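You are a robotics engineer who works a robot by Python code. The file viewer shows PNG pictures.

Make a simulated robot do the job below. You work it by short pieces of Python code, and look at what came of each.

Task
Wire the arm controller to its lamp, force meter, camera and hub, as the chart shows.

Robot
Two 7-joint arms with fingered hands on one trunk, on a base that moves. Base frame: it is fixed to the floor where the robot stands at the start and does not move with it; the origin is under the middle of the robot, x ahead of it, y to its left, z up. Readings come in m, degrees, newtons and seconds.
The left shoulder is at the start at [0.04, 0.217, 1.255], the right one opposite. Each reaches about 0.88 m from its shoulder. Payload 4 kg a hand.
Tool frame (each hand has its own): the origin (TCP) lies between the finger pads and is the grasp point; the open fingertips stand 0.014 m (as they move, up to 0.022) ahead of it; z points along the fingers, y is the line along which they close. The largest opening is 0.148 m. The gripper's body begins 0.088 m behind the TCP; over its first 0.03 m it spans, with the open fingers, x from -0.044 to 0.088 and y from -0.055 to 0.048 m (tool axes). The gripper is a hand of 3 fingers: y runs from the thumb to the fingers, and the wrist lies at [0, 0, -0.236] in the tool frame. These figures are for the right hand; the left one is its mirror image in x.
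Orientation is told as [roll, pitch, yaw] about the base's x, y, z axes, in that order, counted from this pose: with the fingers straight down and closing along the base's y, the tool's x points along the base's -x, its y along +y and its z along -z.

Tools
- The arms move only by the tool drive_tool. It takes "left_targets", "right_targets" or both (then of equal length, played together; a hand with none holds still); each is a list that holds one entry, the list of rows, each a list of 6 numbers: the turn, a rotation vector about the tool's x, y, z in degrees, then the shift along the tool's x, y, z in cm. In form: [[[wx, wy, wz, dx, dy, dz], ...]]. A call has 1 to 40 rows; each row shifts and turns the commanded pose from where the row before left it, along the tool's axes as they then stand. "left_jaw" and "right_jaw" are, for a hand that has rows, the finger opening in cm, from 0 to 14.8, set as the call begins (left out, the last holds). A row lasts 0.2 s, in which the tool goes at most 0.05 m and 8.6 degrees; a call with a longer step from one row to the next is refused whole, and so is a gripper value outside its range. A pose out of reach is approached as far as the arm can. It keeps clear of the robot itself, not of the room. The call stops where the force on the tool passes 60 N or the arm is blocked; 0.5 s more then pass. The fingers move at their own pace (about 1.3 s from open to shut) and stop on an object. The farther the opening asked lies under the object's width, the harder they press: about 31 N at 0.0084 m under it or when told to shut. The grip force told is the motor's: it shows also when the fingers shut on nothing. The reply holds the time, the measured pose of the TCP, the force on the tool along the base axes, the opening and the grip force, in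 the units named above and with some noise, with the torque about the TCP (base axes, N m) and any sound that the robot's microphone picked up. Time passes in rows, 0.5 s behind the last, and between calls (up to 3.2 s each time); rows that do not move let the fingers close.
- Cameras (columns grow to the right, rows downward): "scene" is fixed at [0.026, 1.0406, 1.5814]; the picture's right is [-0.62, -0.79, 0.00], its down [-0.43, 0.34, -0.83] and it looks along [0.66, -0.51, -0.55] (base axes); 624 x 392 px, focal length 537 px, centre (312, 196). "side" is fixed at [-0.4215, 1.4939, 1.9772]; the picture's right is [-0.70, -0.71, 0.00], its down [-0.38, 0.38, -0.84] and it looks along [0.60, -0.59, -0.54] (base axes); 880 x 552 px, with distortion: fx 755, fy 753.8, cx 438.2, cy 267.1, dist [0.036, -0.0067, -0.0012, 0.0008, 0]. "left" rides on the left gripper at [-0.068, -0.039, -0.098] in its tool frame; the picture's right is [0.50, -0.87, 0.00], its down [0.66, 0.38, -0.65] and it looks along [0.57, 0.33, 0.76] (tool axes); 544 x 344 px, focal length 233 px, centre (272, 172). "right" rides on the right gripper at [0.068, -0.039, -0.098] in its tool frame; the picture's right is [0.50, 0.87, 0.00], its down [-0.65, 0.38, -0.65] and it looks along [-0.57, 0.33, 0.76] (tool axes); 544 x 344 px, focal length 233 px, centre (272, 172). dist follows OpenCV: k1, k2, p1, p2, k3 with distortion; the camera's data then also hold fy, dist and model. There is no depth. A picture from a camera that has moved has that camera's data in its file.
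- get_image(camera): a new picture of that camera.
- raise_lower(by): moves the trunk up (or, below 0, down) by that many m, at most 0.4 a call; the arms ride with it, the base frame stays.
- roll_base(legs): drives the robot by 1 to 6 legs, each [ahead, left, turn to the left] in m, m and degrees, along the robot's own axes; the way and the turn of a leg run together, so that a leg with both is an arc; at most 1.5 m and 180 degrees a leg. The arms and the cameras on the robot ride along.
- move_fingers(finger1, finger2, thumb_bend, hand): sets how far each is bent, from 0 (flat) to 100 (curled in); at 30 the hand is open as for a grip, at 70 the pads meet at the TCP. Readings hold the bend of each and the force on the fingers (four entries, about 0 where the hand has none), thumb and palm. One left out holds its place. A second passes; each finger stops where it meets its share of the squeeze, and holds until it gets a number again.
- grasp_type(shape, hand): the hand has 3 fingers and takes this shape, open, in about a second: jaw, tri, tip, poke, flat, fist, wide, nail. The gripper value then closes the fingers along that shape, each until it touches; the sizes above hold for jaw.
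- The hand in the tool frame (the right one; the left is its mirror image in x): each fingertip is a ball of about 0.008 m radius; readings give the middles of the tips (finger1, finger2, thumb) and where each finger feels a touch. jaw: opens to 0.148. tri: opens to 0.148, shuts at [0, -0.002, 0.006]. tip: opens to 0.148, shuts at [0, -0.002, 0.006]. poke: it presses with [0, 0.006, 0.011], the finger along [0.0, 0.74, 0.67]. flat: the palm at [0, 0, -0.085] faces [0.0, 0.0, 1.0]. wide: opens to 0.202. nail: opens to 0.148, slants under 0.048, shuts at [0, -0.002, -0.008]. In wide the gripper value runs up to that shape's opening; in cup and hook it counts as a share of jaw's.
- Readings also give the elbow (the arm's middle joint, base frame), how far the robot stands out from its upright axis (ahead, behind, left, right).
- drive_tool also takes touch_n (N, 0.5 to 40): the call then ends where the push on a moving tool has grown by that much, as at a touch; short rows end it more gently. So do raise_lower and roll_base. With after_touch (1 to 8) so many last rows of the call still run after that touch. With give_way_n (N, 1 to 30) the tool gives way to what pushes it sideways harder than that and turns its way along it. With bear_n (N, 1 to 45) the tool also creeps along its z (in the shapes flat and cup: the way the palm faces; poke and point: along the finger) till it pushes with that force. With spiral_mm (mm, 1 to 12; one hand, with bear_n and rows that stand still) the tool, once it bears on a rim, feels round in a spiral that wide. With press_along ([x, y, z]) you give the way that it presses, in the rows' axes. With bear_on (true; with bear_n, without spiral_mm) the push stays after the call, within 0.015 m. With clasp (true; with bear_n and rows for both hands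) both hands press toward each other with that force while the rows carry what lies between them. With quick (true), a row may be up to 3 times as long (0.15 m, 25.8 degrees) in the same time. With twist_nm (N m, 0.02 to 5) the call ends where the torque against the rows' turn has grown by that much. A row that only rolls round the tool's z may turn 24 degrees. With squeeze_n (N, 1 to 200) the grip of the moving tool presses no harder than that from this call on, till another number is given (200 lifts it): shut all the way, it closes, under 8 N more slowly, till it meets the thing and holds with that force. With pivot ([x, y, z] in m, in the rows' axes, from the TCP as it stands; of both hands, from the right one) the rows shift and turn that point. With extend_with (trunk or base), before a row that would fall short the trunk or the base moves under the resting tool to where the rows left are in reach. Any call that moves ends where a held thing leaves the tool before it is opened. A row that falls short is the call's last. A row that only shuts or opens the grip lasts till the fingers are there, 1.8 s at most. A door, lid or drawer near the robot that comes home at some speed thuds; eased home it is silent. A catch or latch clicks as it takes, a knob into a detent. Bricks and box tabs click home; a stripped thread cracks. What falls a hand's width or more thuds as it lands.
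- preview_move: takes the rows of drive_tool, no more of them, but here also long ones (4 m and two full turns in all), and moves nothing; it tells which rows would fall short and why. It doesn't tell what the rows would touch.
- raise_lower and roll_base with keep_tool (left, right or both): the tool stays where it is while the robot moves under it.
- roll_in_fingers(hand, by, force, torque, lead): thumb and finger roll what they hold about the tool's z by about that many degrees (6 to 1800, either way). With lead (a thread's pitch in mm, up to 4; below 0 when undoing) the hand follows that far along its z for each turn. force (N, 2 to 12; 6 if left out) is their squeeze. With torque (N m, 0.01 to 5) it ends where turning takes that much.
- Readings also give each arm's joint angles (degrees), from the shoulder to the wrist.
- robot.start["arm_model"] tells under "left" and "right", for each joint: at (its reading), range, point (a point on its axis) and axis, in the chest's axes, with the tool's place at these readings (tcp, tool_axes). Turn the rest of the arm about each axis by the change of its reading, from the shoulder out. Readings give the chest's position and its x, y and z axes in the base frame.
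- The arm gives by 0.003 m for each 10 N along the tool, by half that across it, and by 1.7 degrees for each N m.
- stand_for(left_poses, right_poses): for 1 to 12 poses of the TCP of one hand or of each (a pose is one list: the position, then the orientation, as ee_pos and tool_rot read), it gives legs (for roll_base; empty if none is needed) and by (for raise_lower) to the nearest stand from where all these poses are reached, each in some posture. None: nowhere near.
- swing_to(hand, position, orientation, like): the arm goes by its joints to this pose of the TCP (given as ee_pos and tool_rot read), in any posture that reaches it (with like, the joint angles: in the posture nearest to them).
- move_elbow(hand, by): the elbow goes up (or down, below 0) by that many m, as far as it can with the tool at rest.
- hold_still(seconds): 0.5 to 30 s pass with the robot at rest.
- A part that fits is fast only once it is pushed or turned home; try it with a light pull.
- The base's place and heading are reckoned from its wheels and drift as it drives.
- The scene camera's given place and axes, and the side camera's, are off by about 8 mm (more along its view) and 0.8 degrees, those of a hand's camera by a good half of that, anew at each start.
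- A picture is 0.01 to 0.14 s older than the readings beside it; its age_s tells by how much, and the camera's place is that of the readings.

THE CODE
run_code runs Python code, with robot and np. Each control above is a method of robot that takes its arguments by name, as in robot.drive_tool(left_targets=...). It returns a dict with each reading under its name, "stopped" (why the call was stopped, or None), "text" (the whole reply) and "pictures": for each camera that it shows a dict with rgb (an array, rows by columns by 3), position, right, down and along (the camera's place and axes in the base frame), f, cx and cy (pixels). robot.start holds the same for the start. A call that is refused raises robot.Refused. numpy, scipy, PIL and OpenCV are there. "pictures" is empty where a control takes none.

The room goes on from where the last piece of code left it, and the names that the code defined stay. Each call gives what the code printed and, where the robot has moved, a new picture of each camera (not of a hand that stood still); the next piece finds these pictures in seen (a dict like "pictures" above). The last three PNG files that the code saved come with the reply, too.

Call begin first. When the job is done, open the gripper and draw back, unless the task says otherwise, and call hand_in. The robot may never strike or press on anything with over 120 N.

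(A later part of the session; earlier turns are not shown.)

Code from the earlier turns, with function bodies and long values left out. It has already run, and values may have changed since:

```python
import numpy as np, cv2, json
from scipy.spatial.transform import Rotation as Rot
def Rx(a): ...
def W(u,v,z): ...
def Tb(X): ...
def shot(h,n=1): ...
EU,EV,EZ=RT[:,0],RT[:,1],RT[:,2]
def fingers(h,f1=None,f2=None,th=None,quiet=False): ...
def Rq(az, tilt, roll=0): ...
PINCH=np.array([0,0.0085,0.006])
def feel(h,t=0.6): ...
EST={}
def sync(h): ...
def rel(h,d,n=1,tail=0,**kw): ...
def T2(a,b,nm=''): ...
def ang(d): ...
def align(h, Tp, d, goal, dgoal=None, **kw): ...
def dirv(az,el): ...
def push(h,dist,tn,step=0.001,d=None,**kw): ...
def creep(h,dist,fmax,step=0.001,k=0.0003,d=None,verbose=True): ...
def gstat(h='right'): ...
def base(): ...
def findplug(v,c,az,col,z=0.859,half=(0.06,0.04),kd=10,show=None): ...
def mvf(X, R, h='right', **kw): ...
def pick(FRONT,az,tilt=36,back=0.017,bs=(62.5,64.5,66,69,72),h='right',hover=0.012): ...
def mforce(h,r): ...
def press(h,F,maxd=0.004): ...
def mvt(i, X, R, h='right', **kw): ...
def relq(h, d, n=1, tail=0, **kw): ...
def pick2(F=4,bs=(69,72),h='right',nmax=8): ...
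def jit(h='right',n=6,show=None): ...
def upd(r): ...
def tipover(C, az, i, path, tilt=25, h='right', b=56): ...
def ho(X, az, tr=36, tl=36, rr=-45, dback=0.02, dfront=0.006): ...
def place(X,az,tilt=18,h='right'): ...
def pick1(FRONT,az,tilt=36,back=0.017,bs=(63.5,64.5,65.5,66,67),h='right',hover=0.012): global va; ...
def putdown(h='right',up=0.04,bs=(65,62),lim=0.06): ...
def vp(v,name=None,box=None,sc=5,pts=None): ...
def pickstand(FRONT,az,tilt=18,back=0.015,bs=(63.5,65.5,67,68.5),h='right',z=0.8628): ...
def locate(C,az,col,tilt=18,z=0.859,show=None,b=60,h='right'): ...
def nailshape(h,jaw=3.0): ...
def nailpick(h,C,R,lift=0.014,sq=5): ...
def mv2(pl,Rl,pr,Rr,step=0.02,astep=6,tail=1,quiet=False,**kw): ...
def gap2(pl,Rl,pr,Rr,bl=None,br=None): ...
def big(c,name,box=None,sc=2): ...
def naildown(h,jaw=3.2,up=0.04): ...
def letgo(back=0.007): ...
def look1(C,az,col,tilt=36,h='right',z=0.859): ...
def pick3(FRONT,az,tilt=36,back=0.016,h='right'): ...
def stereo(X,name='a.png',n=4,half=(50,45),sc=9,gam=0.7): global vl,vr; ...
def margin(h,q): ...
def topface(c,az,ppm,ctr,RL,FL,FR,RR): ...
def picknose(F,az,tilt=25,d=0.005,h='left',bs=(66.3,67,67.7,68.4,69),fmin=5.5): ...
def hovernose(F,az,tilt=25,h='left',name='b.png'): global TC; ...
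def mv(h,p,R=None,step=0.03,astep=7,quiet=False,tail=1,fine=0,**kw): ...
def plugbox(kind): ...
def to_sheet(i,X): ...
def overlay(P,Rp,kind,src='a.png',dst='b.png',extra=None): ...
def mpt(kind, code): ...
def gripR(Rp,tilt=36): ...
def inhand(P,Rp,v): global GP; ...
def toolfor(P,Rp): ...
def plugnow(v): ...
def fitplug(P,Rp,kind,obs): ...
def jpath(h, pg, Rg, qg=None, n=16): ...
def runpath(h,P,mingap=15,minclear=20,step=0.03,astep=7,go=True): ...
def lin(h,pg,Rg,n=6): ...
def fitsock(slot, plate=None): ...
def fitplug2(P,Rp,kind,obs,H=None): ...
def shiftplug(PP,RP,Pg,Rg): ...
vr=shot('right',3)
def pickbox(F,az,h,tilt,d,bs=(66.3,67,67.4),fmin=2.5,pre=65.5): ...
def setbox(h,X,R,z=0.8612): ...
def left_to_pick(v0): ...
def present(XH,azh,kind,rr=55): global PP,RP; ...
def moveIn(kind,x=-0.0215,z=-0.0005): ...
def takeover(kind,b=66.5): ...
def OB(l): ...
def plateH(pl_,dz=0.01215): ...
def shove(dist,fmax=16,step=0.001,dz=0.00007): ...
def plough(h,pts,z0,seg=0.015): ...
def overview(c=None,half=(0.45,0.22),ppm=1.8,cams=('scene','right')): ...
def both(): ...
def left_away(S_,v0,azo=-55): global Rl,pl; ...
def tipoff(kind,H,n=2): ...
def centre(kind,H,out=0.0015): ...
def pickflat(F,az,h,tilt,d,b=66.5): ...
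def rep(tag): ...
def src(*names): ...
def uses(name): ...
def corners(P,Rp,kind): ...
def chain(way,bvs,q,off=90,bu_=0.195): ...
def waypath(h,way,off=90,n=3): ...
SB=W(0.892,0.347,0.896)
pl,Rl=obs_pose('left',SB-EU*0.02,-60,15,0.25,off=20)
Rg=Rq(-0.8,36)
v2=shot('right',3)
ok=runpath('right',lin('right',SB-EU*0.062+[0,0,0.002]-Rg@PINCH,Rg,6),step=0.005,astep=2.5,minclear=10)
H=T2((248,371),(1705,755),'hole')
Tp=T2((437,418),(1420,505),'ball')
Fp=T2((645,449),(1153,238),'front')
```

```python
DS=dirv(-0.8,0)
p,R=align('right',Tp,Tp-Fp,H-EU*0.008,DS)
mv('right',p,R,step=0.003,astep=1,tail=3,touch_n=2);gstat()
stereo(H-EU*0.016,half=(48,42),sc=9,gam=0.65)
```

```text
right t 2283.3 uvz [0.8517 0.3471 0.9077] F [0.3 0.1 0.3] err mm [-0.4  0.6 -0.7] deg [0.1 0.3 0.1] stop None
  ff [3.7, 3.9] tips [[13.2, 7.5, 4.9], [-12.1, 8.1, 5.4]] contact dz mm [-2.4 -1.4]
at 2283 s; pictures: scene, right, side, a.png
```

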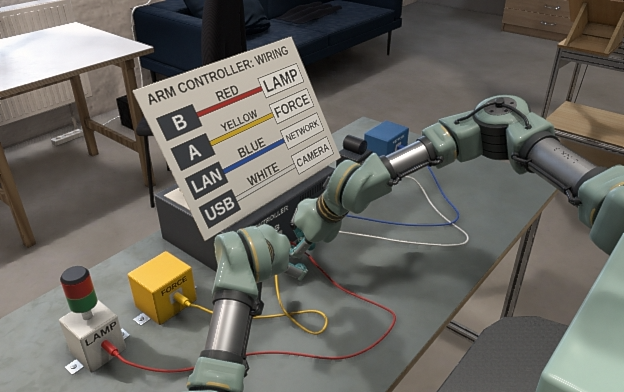

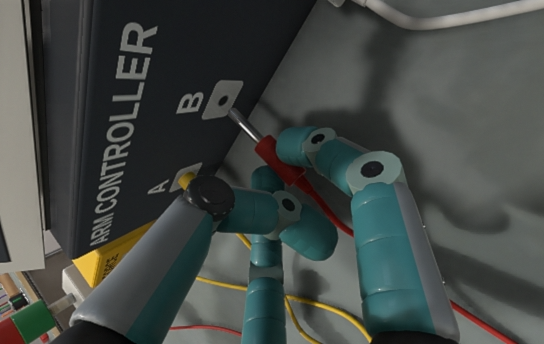

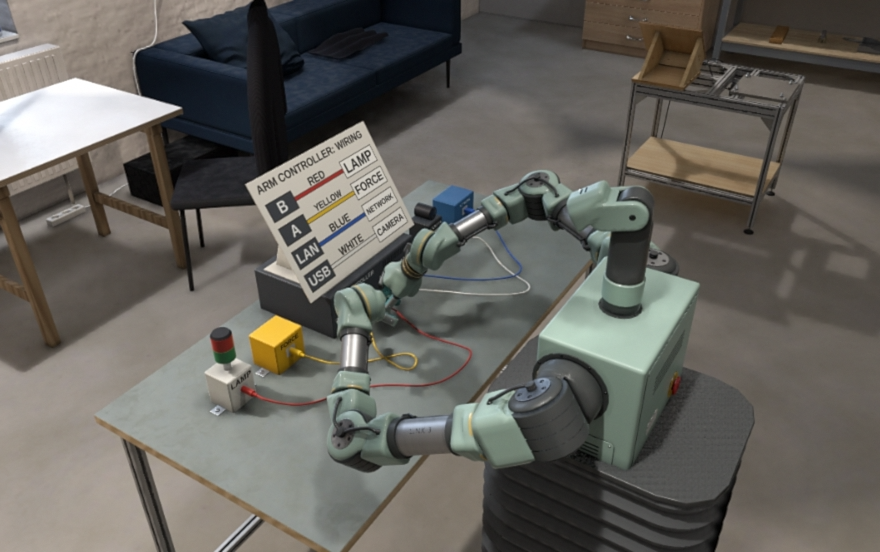

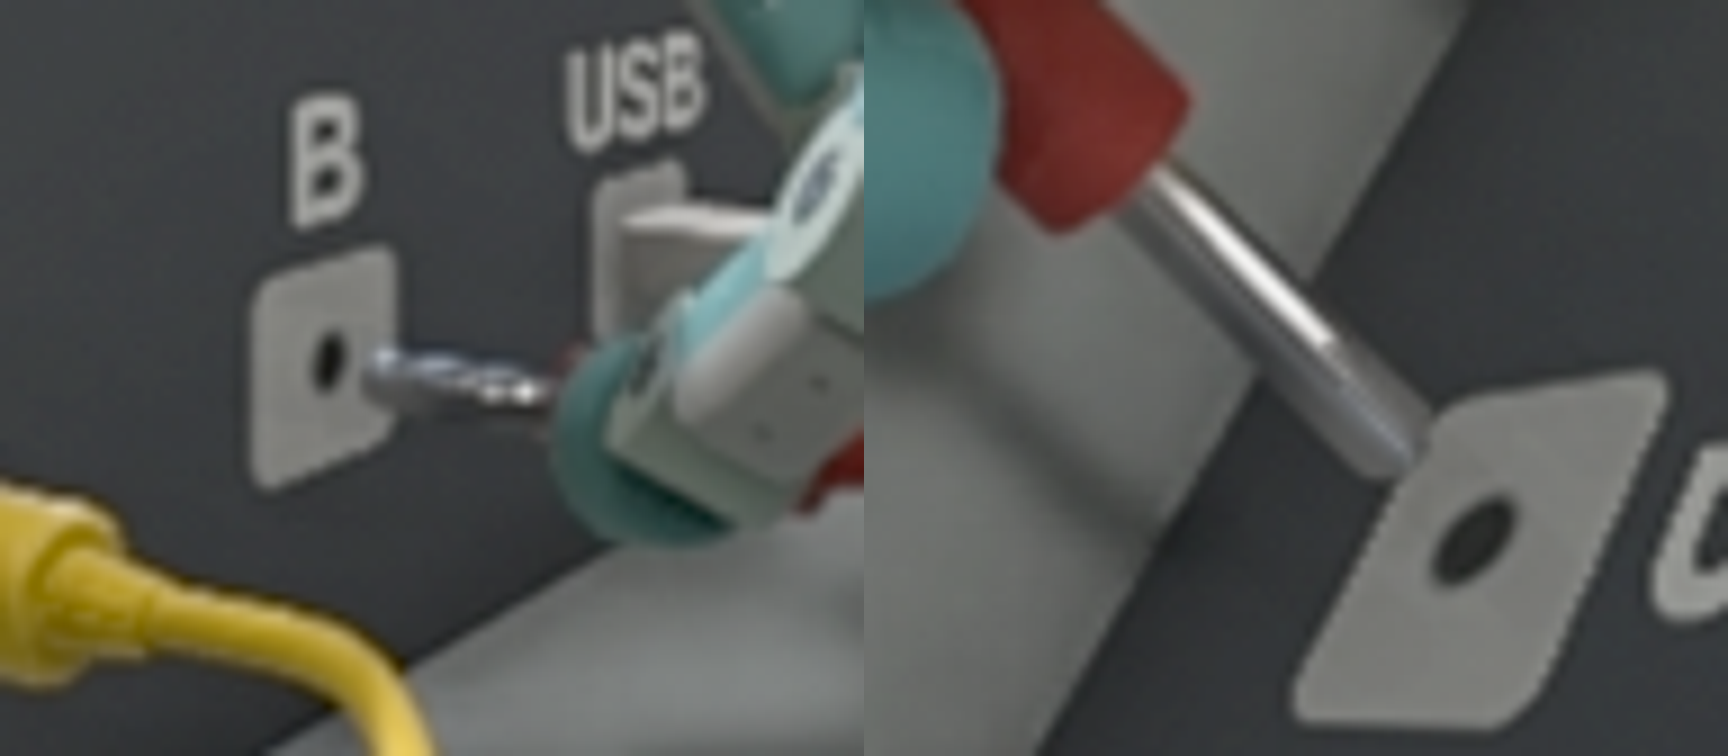

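```python
H2=T2((329,361),(1474,540),'hole')
Tp=T2((385,373),(1387,432),'ball')
Fp=T2((575,402),(1124,167),'front')
print('dir',ang(Tp-Fp),np.linalg.norm(Tp-Fp),'ball-H',Tb(Tp-H2))
```

```text
hole [0.8999 0.3432 0.8961] [0.99 0.85 0.71 0.05]
ball [0.8903 0.3447 0.8959] [0.84 0.66 0.6  0.06]
front [0.8641 0.3453 0.896 ] [0.96 0.54 0.63 0.13]
dir [-1.2 -0.2] 0.026213373874682387 ball-H [-0.0095  0.0015 -0.0001]
at 2283 s; pictures: none, as the robot has not moved
```

```python
H=(H+H2)/2
rel('right',W(0.004,-0.0012,0.0001),3,tail=3,touch_n=2);gstat()
stereo(H-EU*0.014,half=(48,42),sc=9,gam=0.65)
```

```text
ff [3.7, 3.8] tips [[13.2, 7.5, 4.9], [-12.1, 8.1, 5.4]] contact dz mm [-3.  -1.8]
at 2285 s; pictures: scene, right, side, a.png
```

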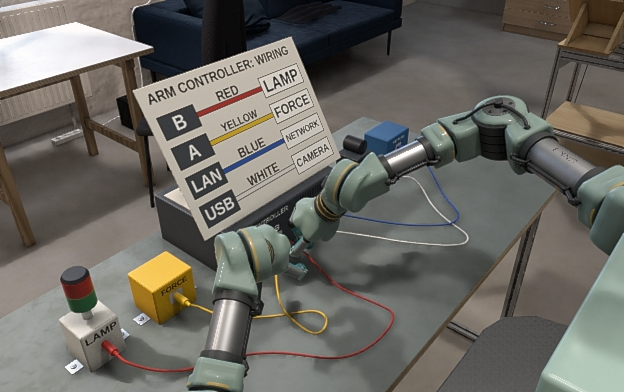

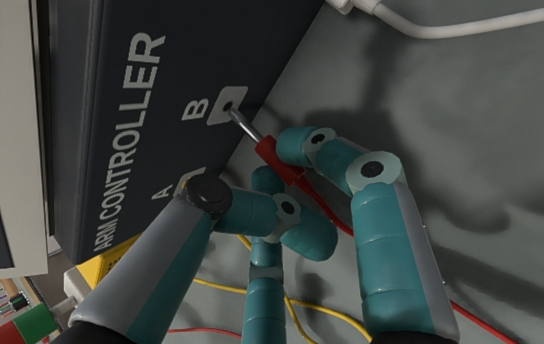

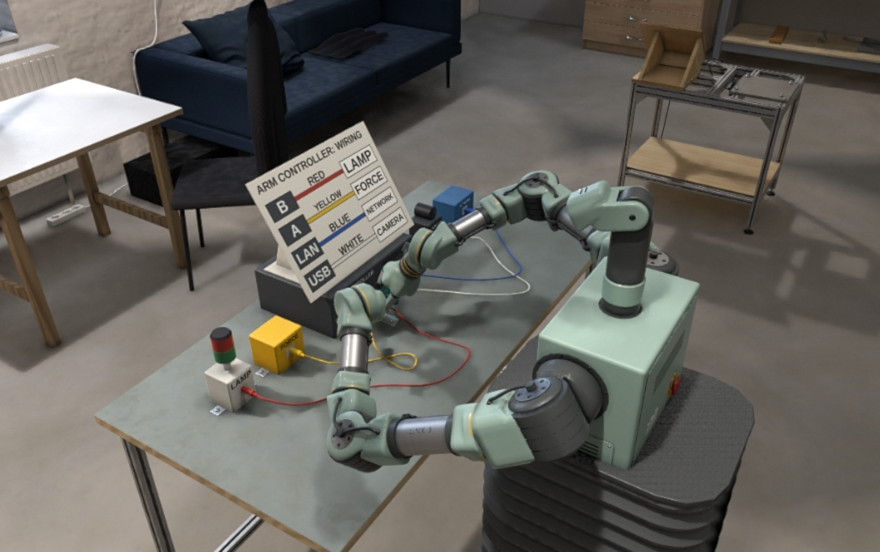

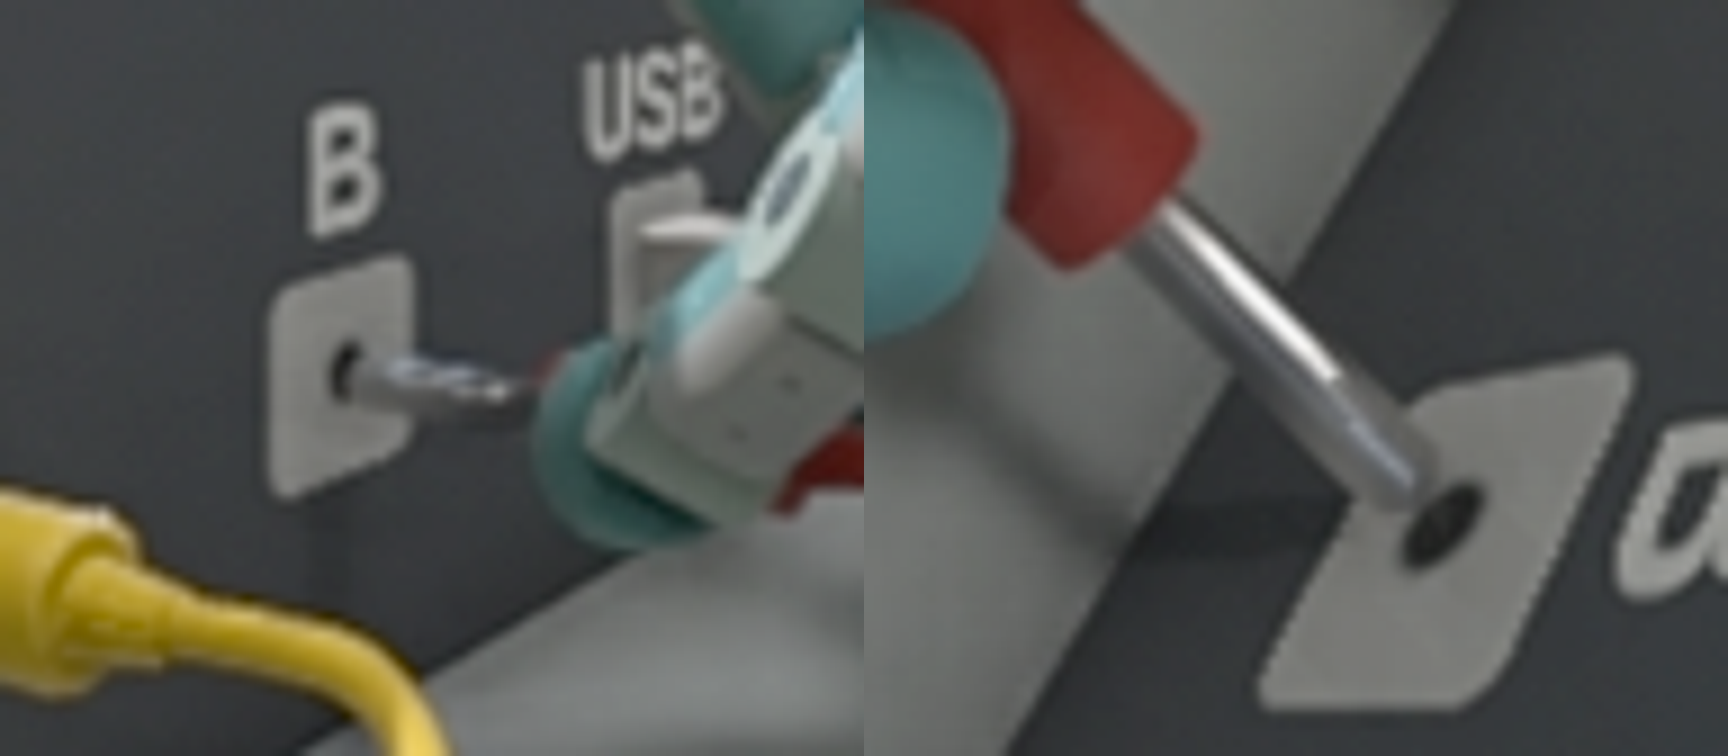

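```python
H2=T2((346,371),(1442,527),'hole')
Tp=T2((374,376),(1395,467),'ball');off=Tb(Tp-H2);print(off)
rel('right',W(0.0005,-0.7*off[1],-0.7*off[2]),1,tail=2)
push('right',0.010,2.5,d=DS)
stereo(H-EU*0.014,half=(48,42),sc=9,gam=0.65)
```

```text
hole [0.9002 0.3424 0.8956] [0.78 0.65 0.55 0.05]
ball [0.8951 0.3433 0.8956] [0.54 0.43 0.38 0.04]
[-0.0052  0.0009 -0.    ]
moved [10.9 -0.9  0.4] F [-0.   0.1 -0.5] ff [3.5, 3.9] tips [[13.2, 7.5, 4.9], [-12.1, 8.1, 5.4]]  []
at 2289 s; pictures: scene, right, side, a.png
```

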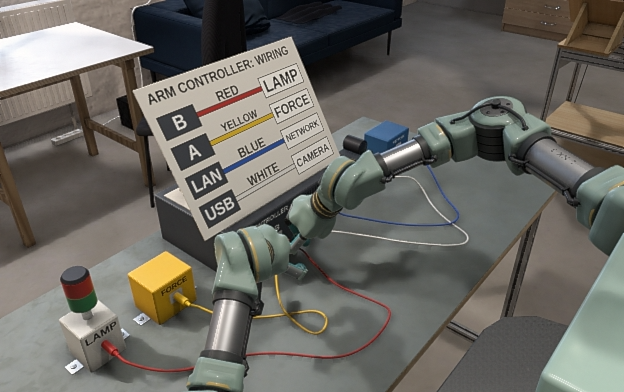

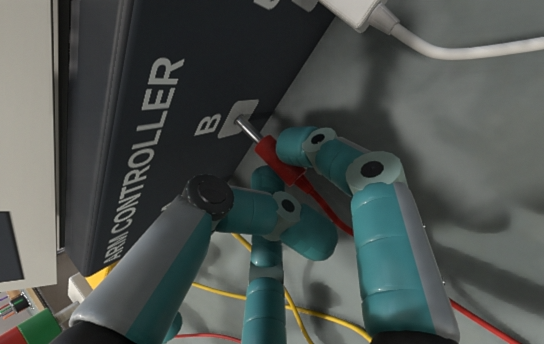

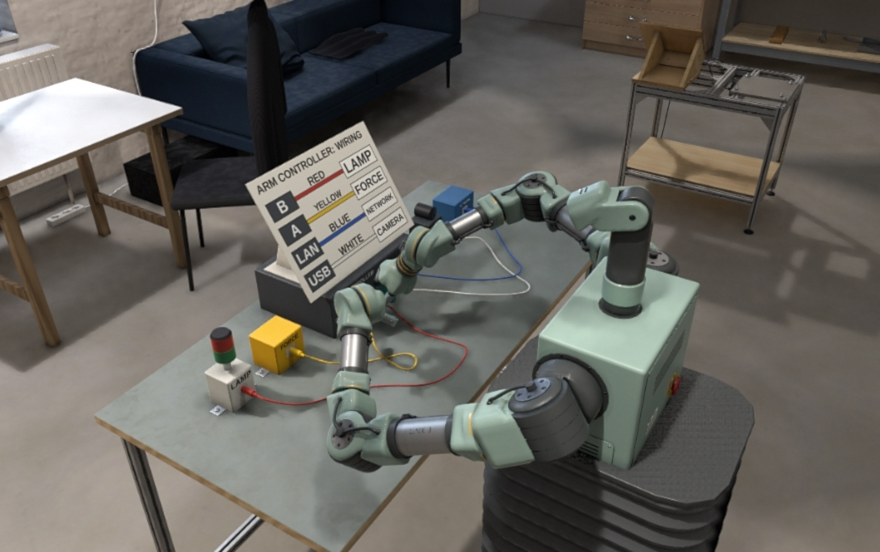

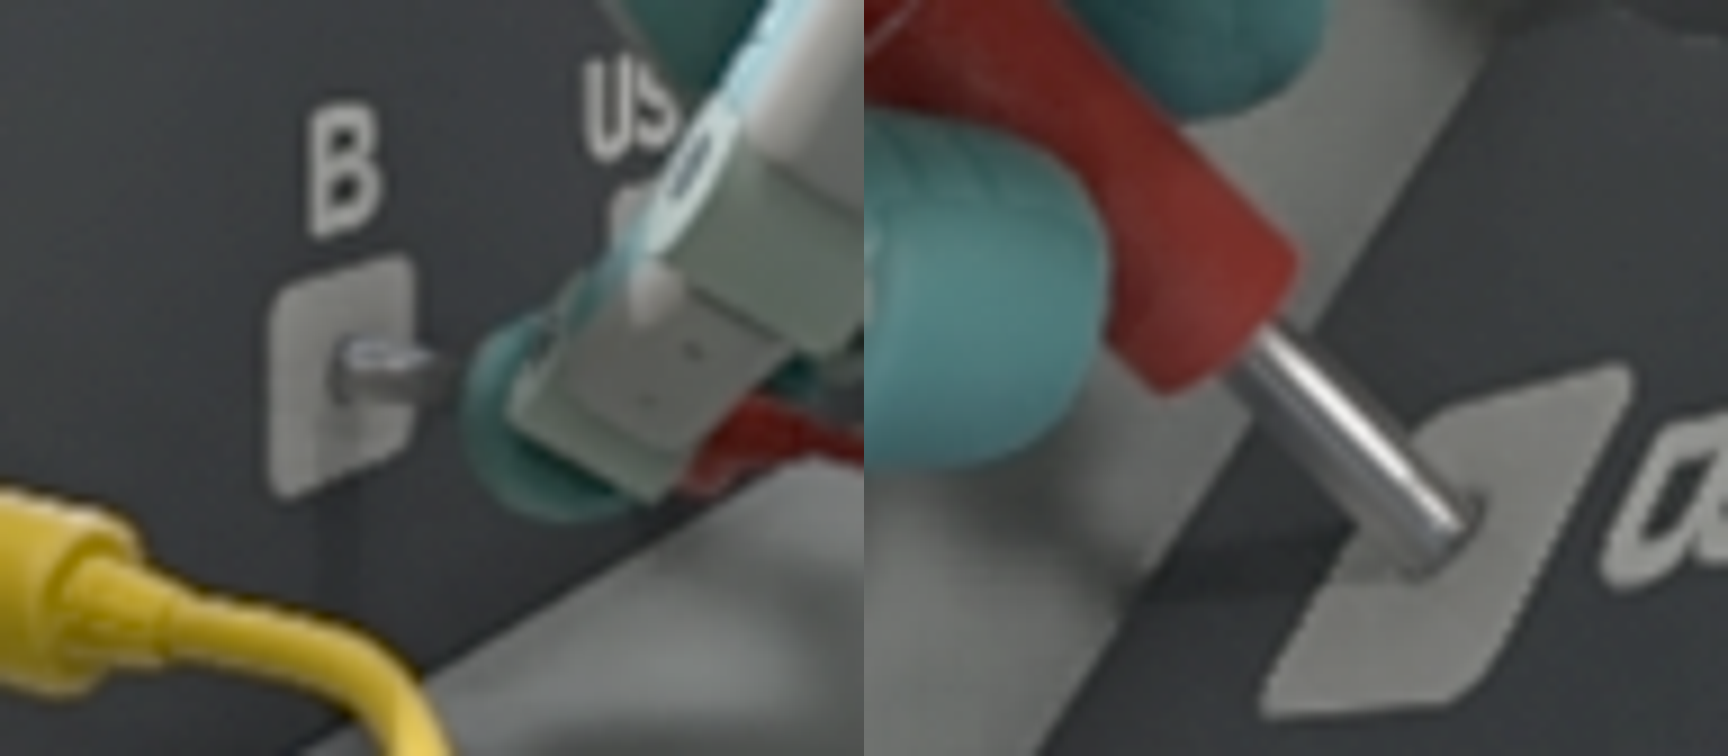

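```python
log=creep('right',0.014,3.0,k=0.0001,d=DS)
stereo(H-EU*0.020,half=(50,45),sc=9,gam=0.65)
p,R=vr['tool'];print('pinch-H',Tb(p+R@PINCH-H))
```

```text
1.0 [ 0.   0.2 -0.3] [3.6, 3.8] [0.6 7.8 5.2]  
2.0 [-0.3  0.2 -0.3] [3.7, 3.9] [0.6 7.8 5.2]  
3.0 [-0.7 -0.2 -0.1] [3.8, 3.9] [0.6 7.8 5.2]  
4.0 [-1.4  0.2  0.2] [3.9, 4.1] [0.6 7.8 5.2]  
5.0 [-2.1  0.1  0.4] [4.1, 4.2] [0.5 9.  5.8]  
6.0 [-3.3  0.1  0.1] [4.2, 4.1] [1.2 9.4 5.3]  
pinch-H [-0.0314  0.0008  0.002 ]
at 2295 s; pictures: scene, right, side, a.png
```

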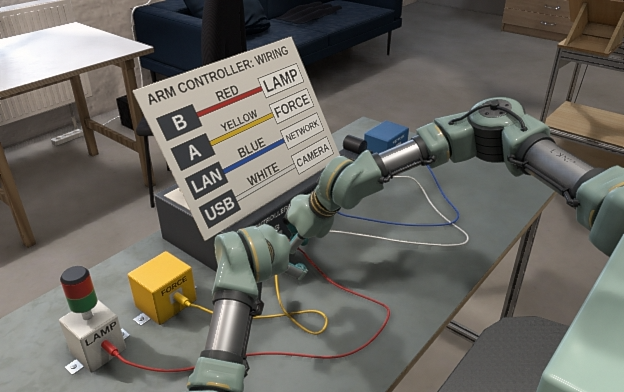

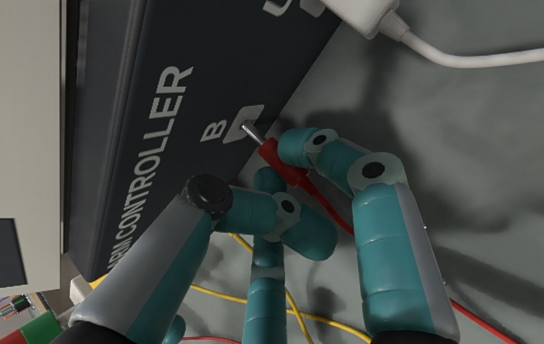

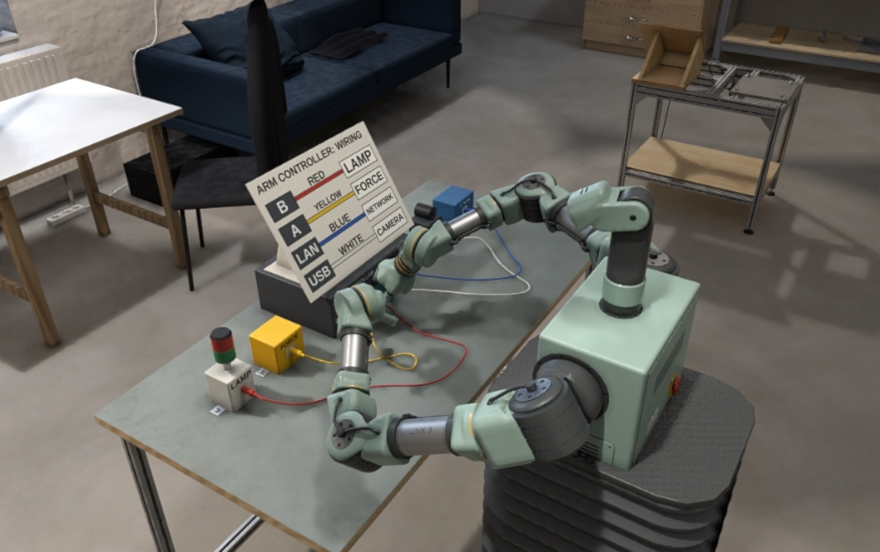

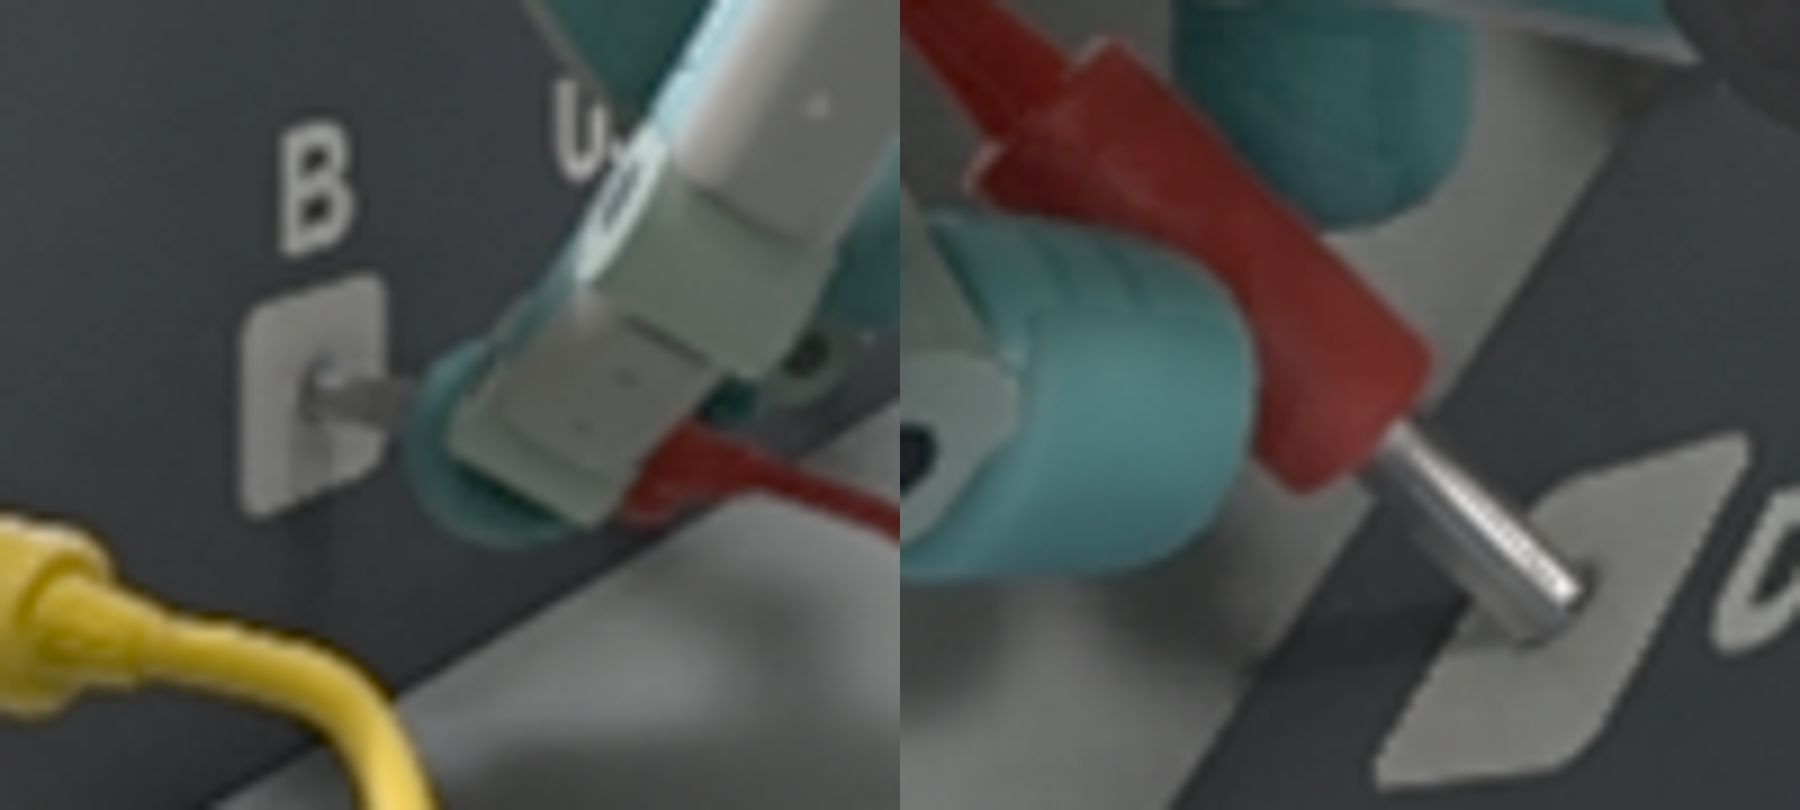

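```python
fingers('right',64.5,64.5)
Rg=Rq(-0.8,36);turn=np.degrees(np.linalg.norm(Rot.from_matrix(Rg@EST['right'][1].T).as_rotvec()));print('turn',turn)
if turn<10: mvf(H-DS*0.0395+[0,0,-0.0025],Rg,'right',step=0.002,astep=1,tail=2,touch_n=2)
gstat()
stereo(H-EU*0.025,half=(50,45),sc=9,gam=0.65)
p,R=vr['tool'];print('pinch-H',Tb(p+R@PINCH-H))
```

```text
right bend [64.0, 64.0, 100.0] ff [0.0, 0.0, 0.0, 0.0, 0.1, 0.0] tips [[16.8, 9.4, 5.7], [-17.1, 9.6, 5.7], [0.2, 28.1, -37.4]] F [0.0, -0.8, 0.8] None
turn 0.8537062661617902
right t 2297.4 uvz [0.865  0.3438 0.9041] F [-0.5 -0.6 -0.3] err mm [ 1.6 -0.   0.8] deg [ 0.1 -0.6  0.1] stop None
  ff [0.0, 0.0] tips [[16.8, 9.4, 5.7], [-16.7, 9.8, 5.5]] 
pinch-H [-0.0376  0.0009 -0.0011]
at 2297 s; pictures: scene, right, side, a.png
```

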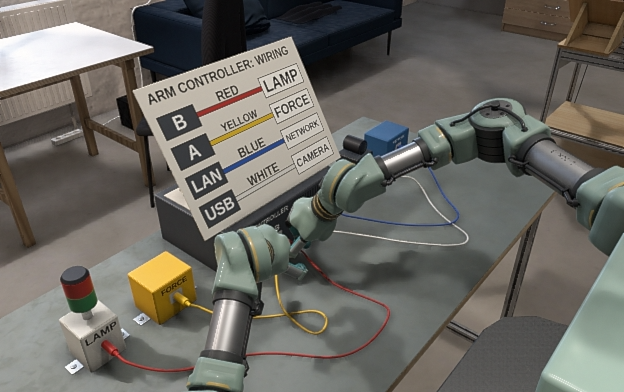

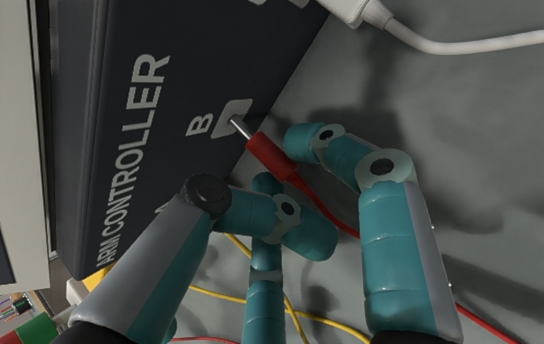

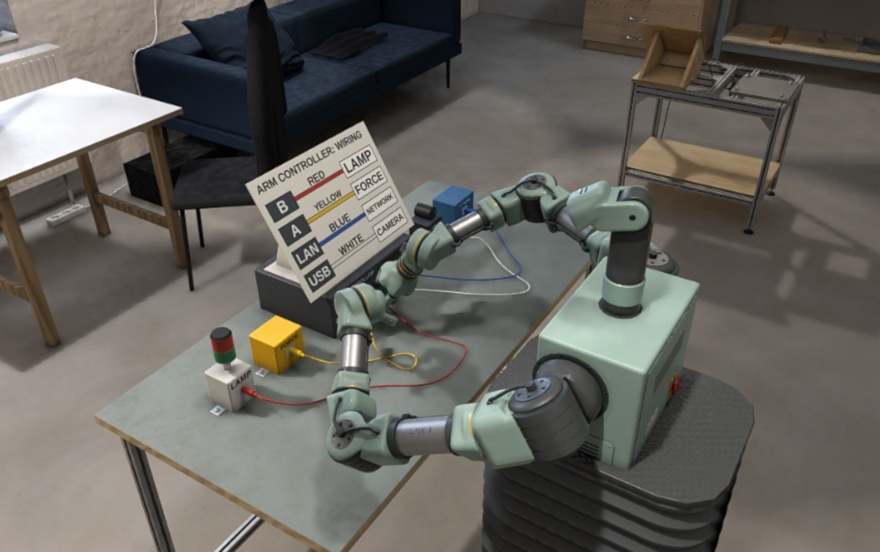

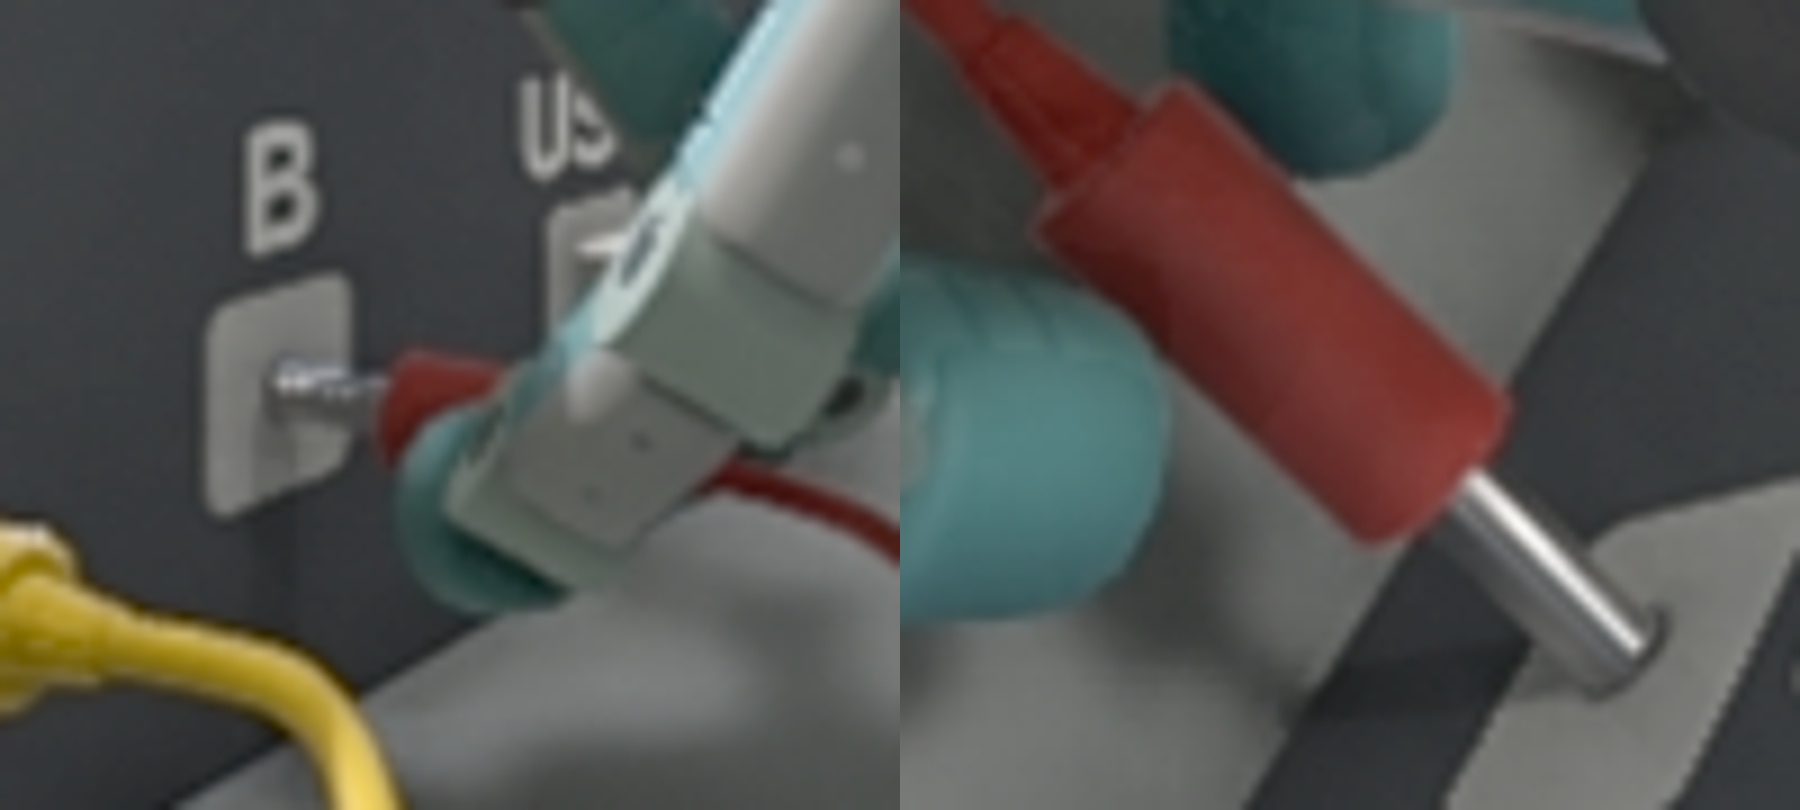

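```python
H2=T2((277,395),(1620,652),'hole');Fp=T2((402,412),(1440,470),'front')
print('front-hole',Tb(Fp-H2),'pinch-front',Tb(p+R@PINCH-Fp))
d=Tb(Fp-(p+R@PINCH))+[-0.021,0,-0.0025];print('shift',d)
rel('right',W(*(np.clip(d,-0.003,0.003)*0.8)),2,tail=2)
for b in (65.5,66.3,67,68,69.3):
    fingers('right',b,b,quiet=True);print(b,feel('right',0.5).round(1),end='');gstat()
log=creep('right',0.015,8.5,k=0.0001,d=DS)
stereo(H-EU*0.020,half=(50,45),sc=9,gam=0.65)
```

```text
hole [0.9    0.344  0.8952] [0.89 0.71 0.62 0.05]
front [0.882  0.3443 0.8956] [1.1  0.71 0.72 0.1 ]
front-hole [-0.018   0.0003  0.0003] pinch-front [-0.02   -0.0001 -0.0008]
shift [-0.001   0.0001 -0.0017]
65.5 [ 0.  -0.4 -0.2]  ff [0.1, 0.0] tips [[15.3, 7.7, 6.4], [-14.9, 8.4, 5.7]] 
66.3 [ 0.6  0.1 -0.5]  ff [2.2, 2.2] tips [[12.7, 6.9, 4.7], [-13.1, 7.3, 4.2]] contact dz mm [0.7 0.7]
67 [-2.8 -0.   0.7]  ff [7.4, 7.1] tips [[12.8, 5.3, 8.3], [-11.8, 6.4, 7.0]] contact dz mm [ 0.  -0.7]
68 [-3.3  0.2  0.1]  ff [4.4, 4.6] tips [[11.9, 4.9, 7.3], [-13.1, 5.5, 8.3]] contact dz mm [ 0.3 -0.2]
69.3 [-3.1  0.1  0.4]  ff [6.9, 6.7] tips [[10.2, 8.7, 7.8], [-13.4, 6.6, 9.9]] contact dz mm [0.6 1.2]
1.0 [-4.1  0.1  0.4] [6.8, 6.7] [-1.7  7.2  8.8]  
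2.0 [-4.3 -0.1  0.3] [7.0, 6.8] [-1.7  7.2  8.8]  
3.0 [-5.6  0.3  0.3] [7.2, 6.8] [-1.6  7.1  9.3]  
4.0 [-6.2 -0.7  0.3] [7.5, 6.9] [-1.6  7.1  9.3]  
5.0 [-6.3 -0.4  0.6] [7.5, 6.8] [-1.6  7.1  9.3]  
6.0 [-6.7 -0.3  0.4] [7.5, 6.8] [-2.   7.1  8.7]  
7.0 [-5.6 -0.1 -0. ] [6.2, 6.0] [-1.5  7.8  8.7]  
8.0 [-4.5  0.1 -0.1] [6.1, 6.3] [-1.5  7.8  8.7]  
9.0 [-4.9  0.2  0.2] [6.0, 5.9] [-1.5  7.8  8.7]  
10.0 [-4.4  0.   0. ] [5.9, 5.8] [-1.5  7.4  9.2]  
11.0 [-3.6 -0.1  0. ] [5.3, 4.9] [-1.4  8.4  9.2]  
12.0 [-3.1 -0.6  0.1] [4.9, 4.8] [-0.8  8.6  9. ]  
13.0 [-3.4 -0.3 -0.4] [5.0, 4.5] [-0.8  8.6  9. ]  
14.0 [-4.2 -0.2 -0.2] [5.0, 4.6] [-1.4  9.4  9.2]  
15.0 [-3.8  0.3  0. ] [4.7, 4.8] [-0.7  9.1  8.9]
at 2321 s; pictures: scene, right, side, a.png
```

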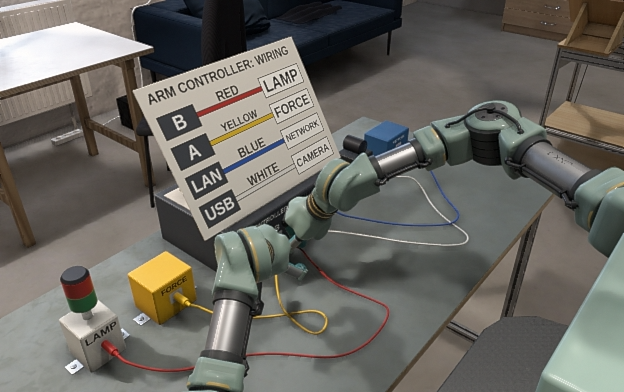

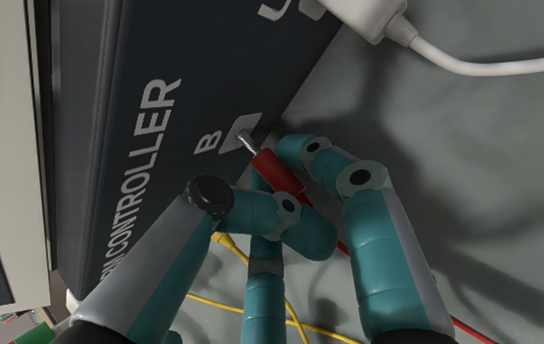

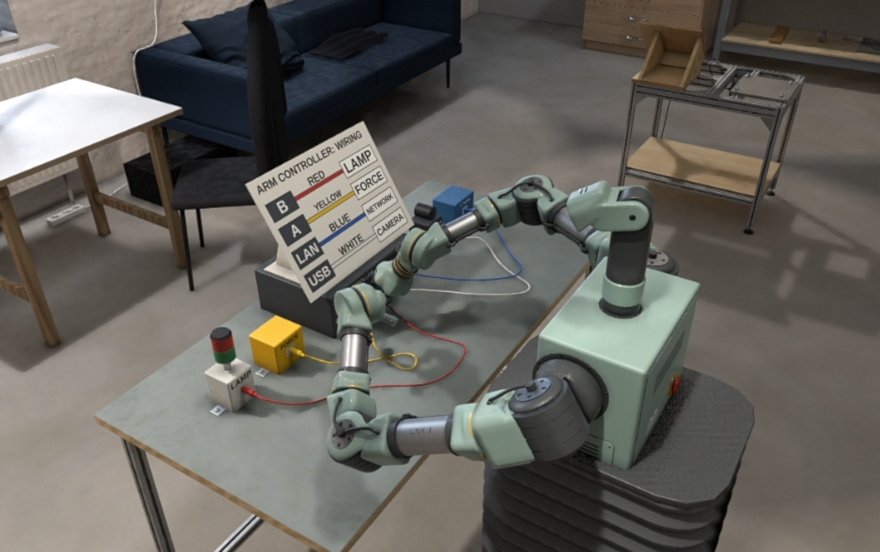

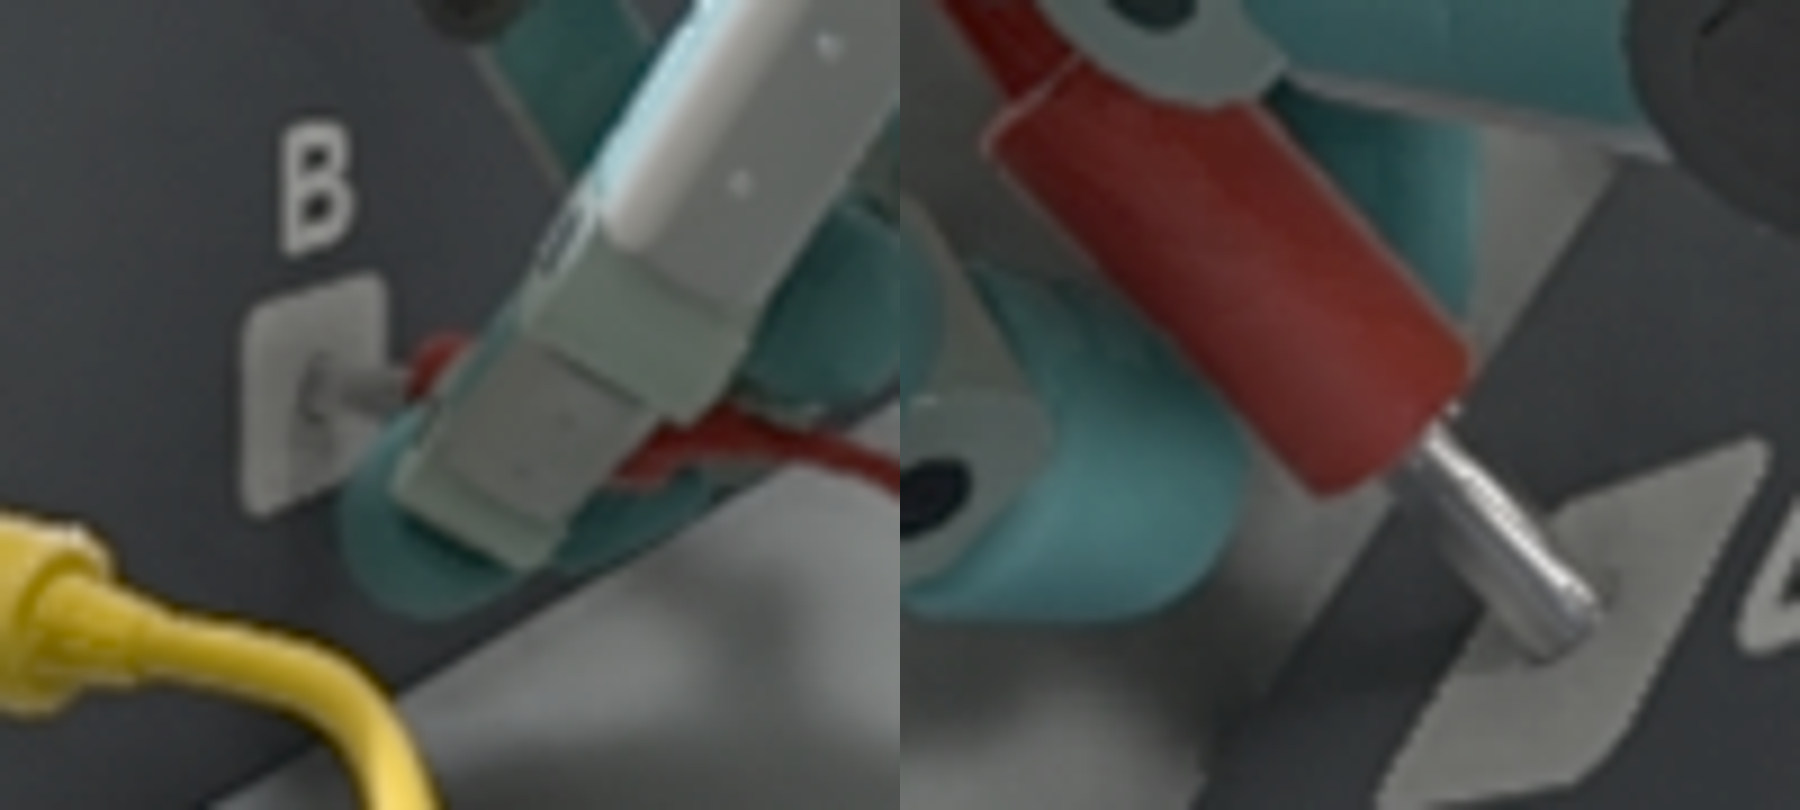

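```python
fingers('right',62,62)
mvf(H-DS*0.059+[0,0,-0.002],Rg,'right',step=0.003,astep=1,tail=2,touch_n=2)
gstat()
stereo(H-EU*0.030,half=(52,48),sc=9,gam=0.65)
p,R=vr['tool'];print('pinch-H',Tb(p+R@PINCH-H))
```

```text
right bend [62.0, 62.0, 100.0] ff [0.0, 0.0, 0.0, 0.0, 0.1, 0.0] tips [[18.6, 11.8, 6.0], [-18.1, 10.8, 5.4], [0.6, 27.8, -39.3]] F [0.5, -0.5, 0.6] None
right t 2325.2 uvz [0.8453 0.3448 0.9052] F [-0.6 -0.8 -0.1] err mm [1.4 0.7 1.4] deg [-0.1 -0.1 -0.2] stop None
  ff [0.0, 0.0] tips [[18.6, 11.8, 6.0], [-19.8, 10.6, 6.3]] 
pinch-H [-0.0572  0.0009 -0.0008]
at 2325 s; pictures: scene, right, side, a.png
```

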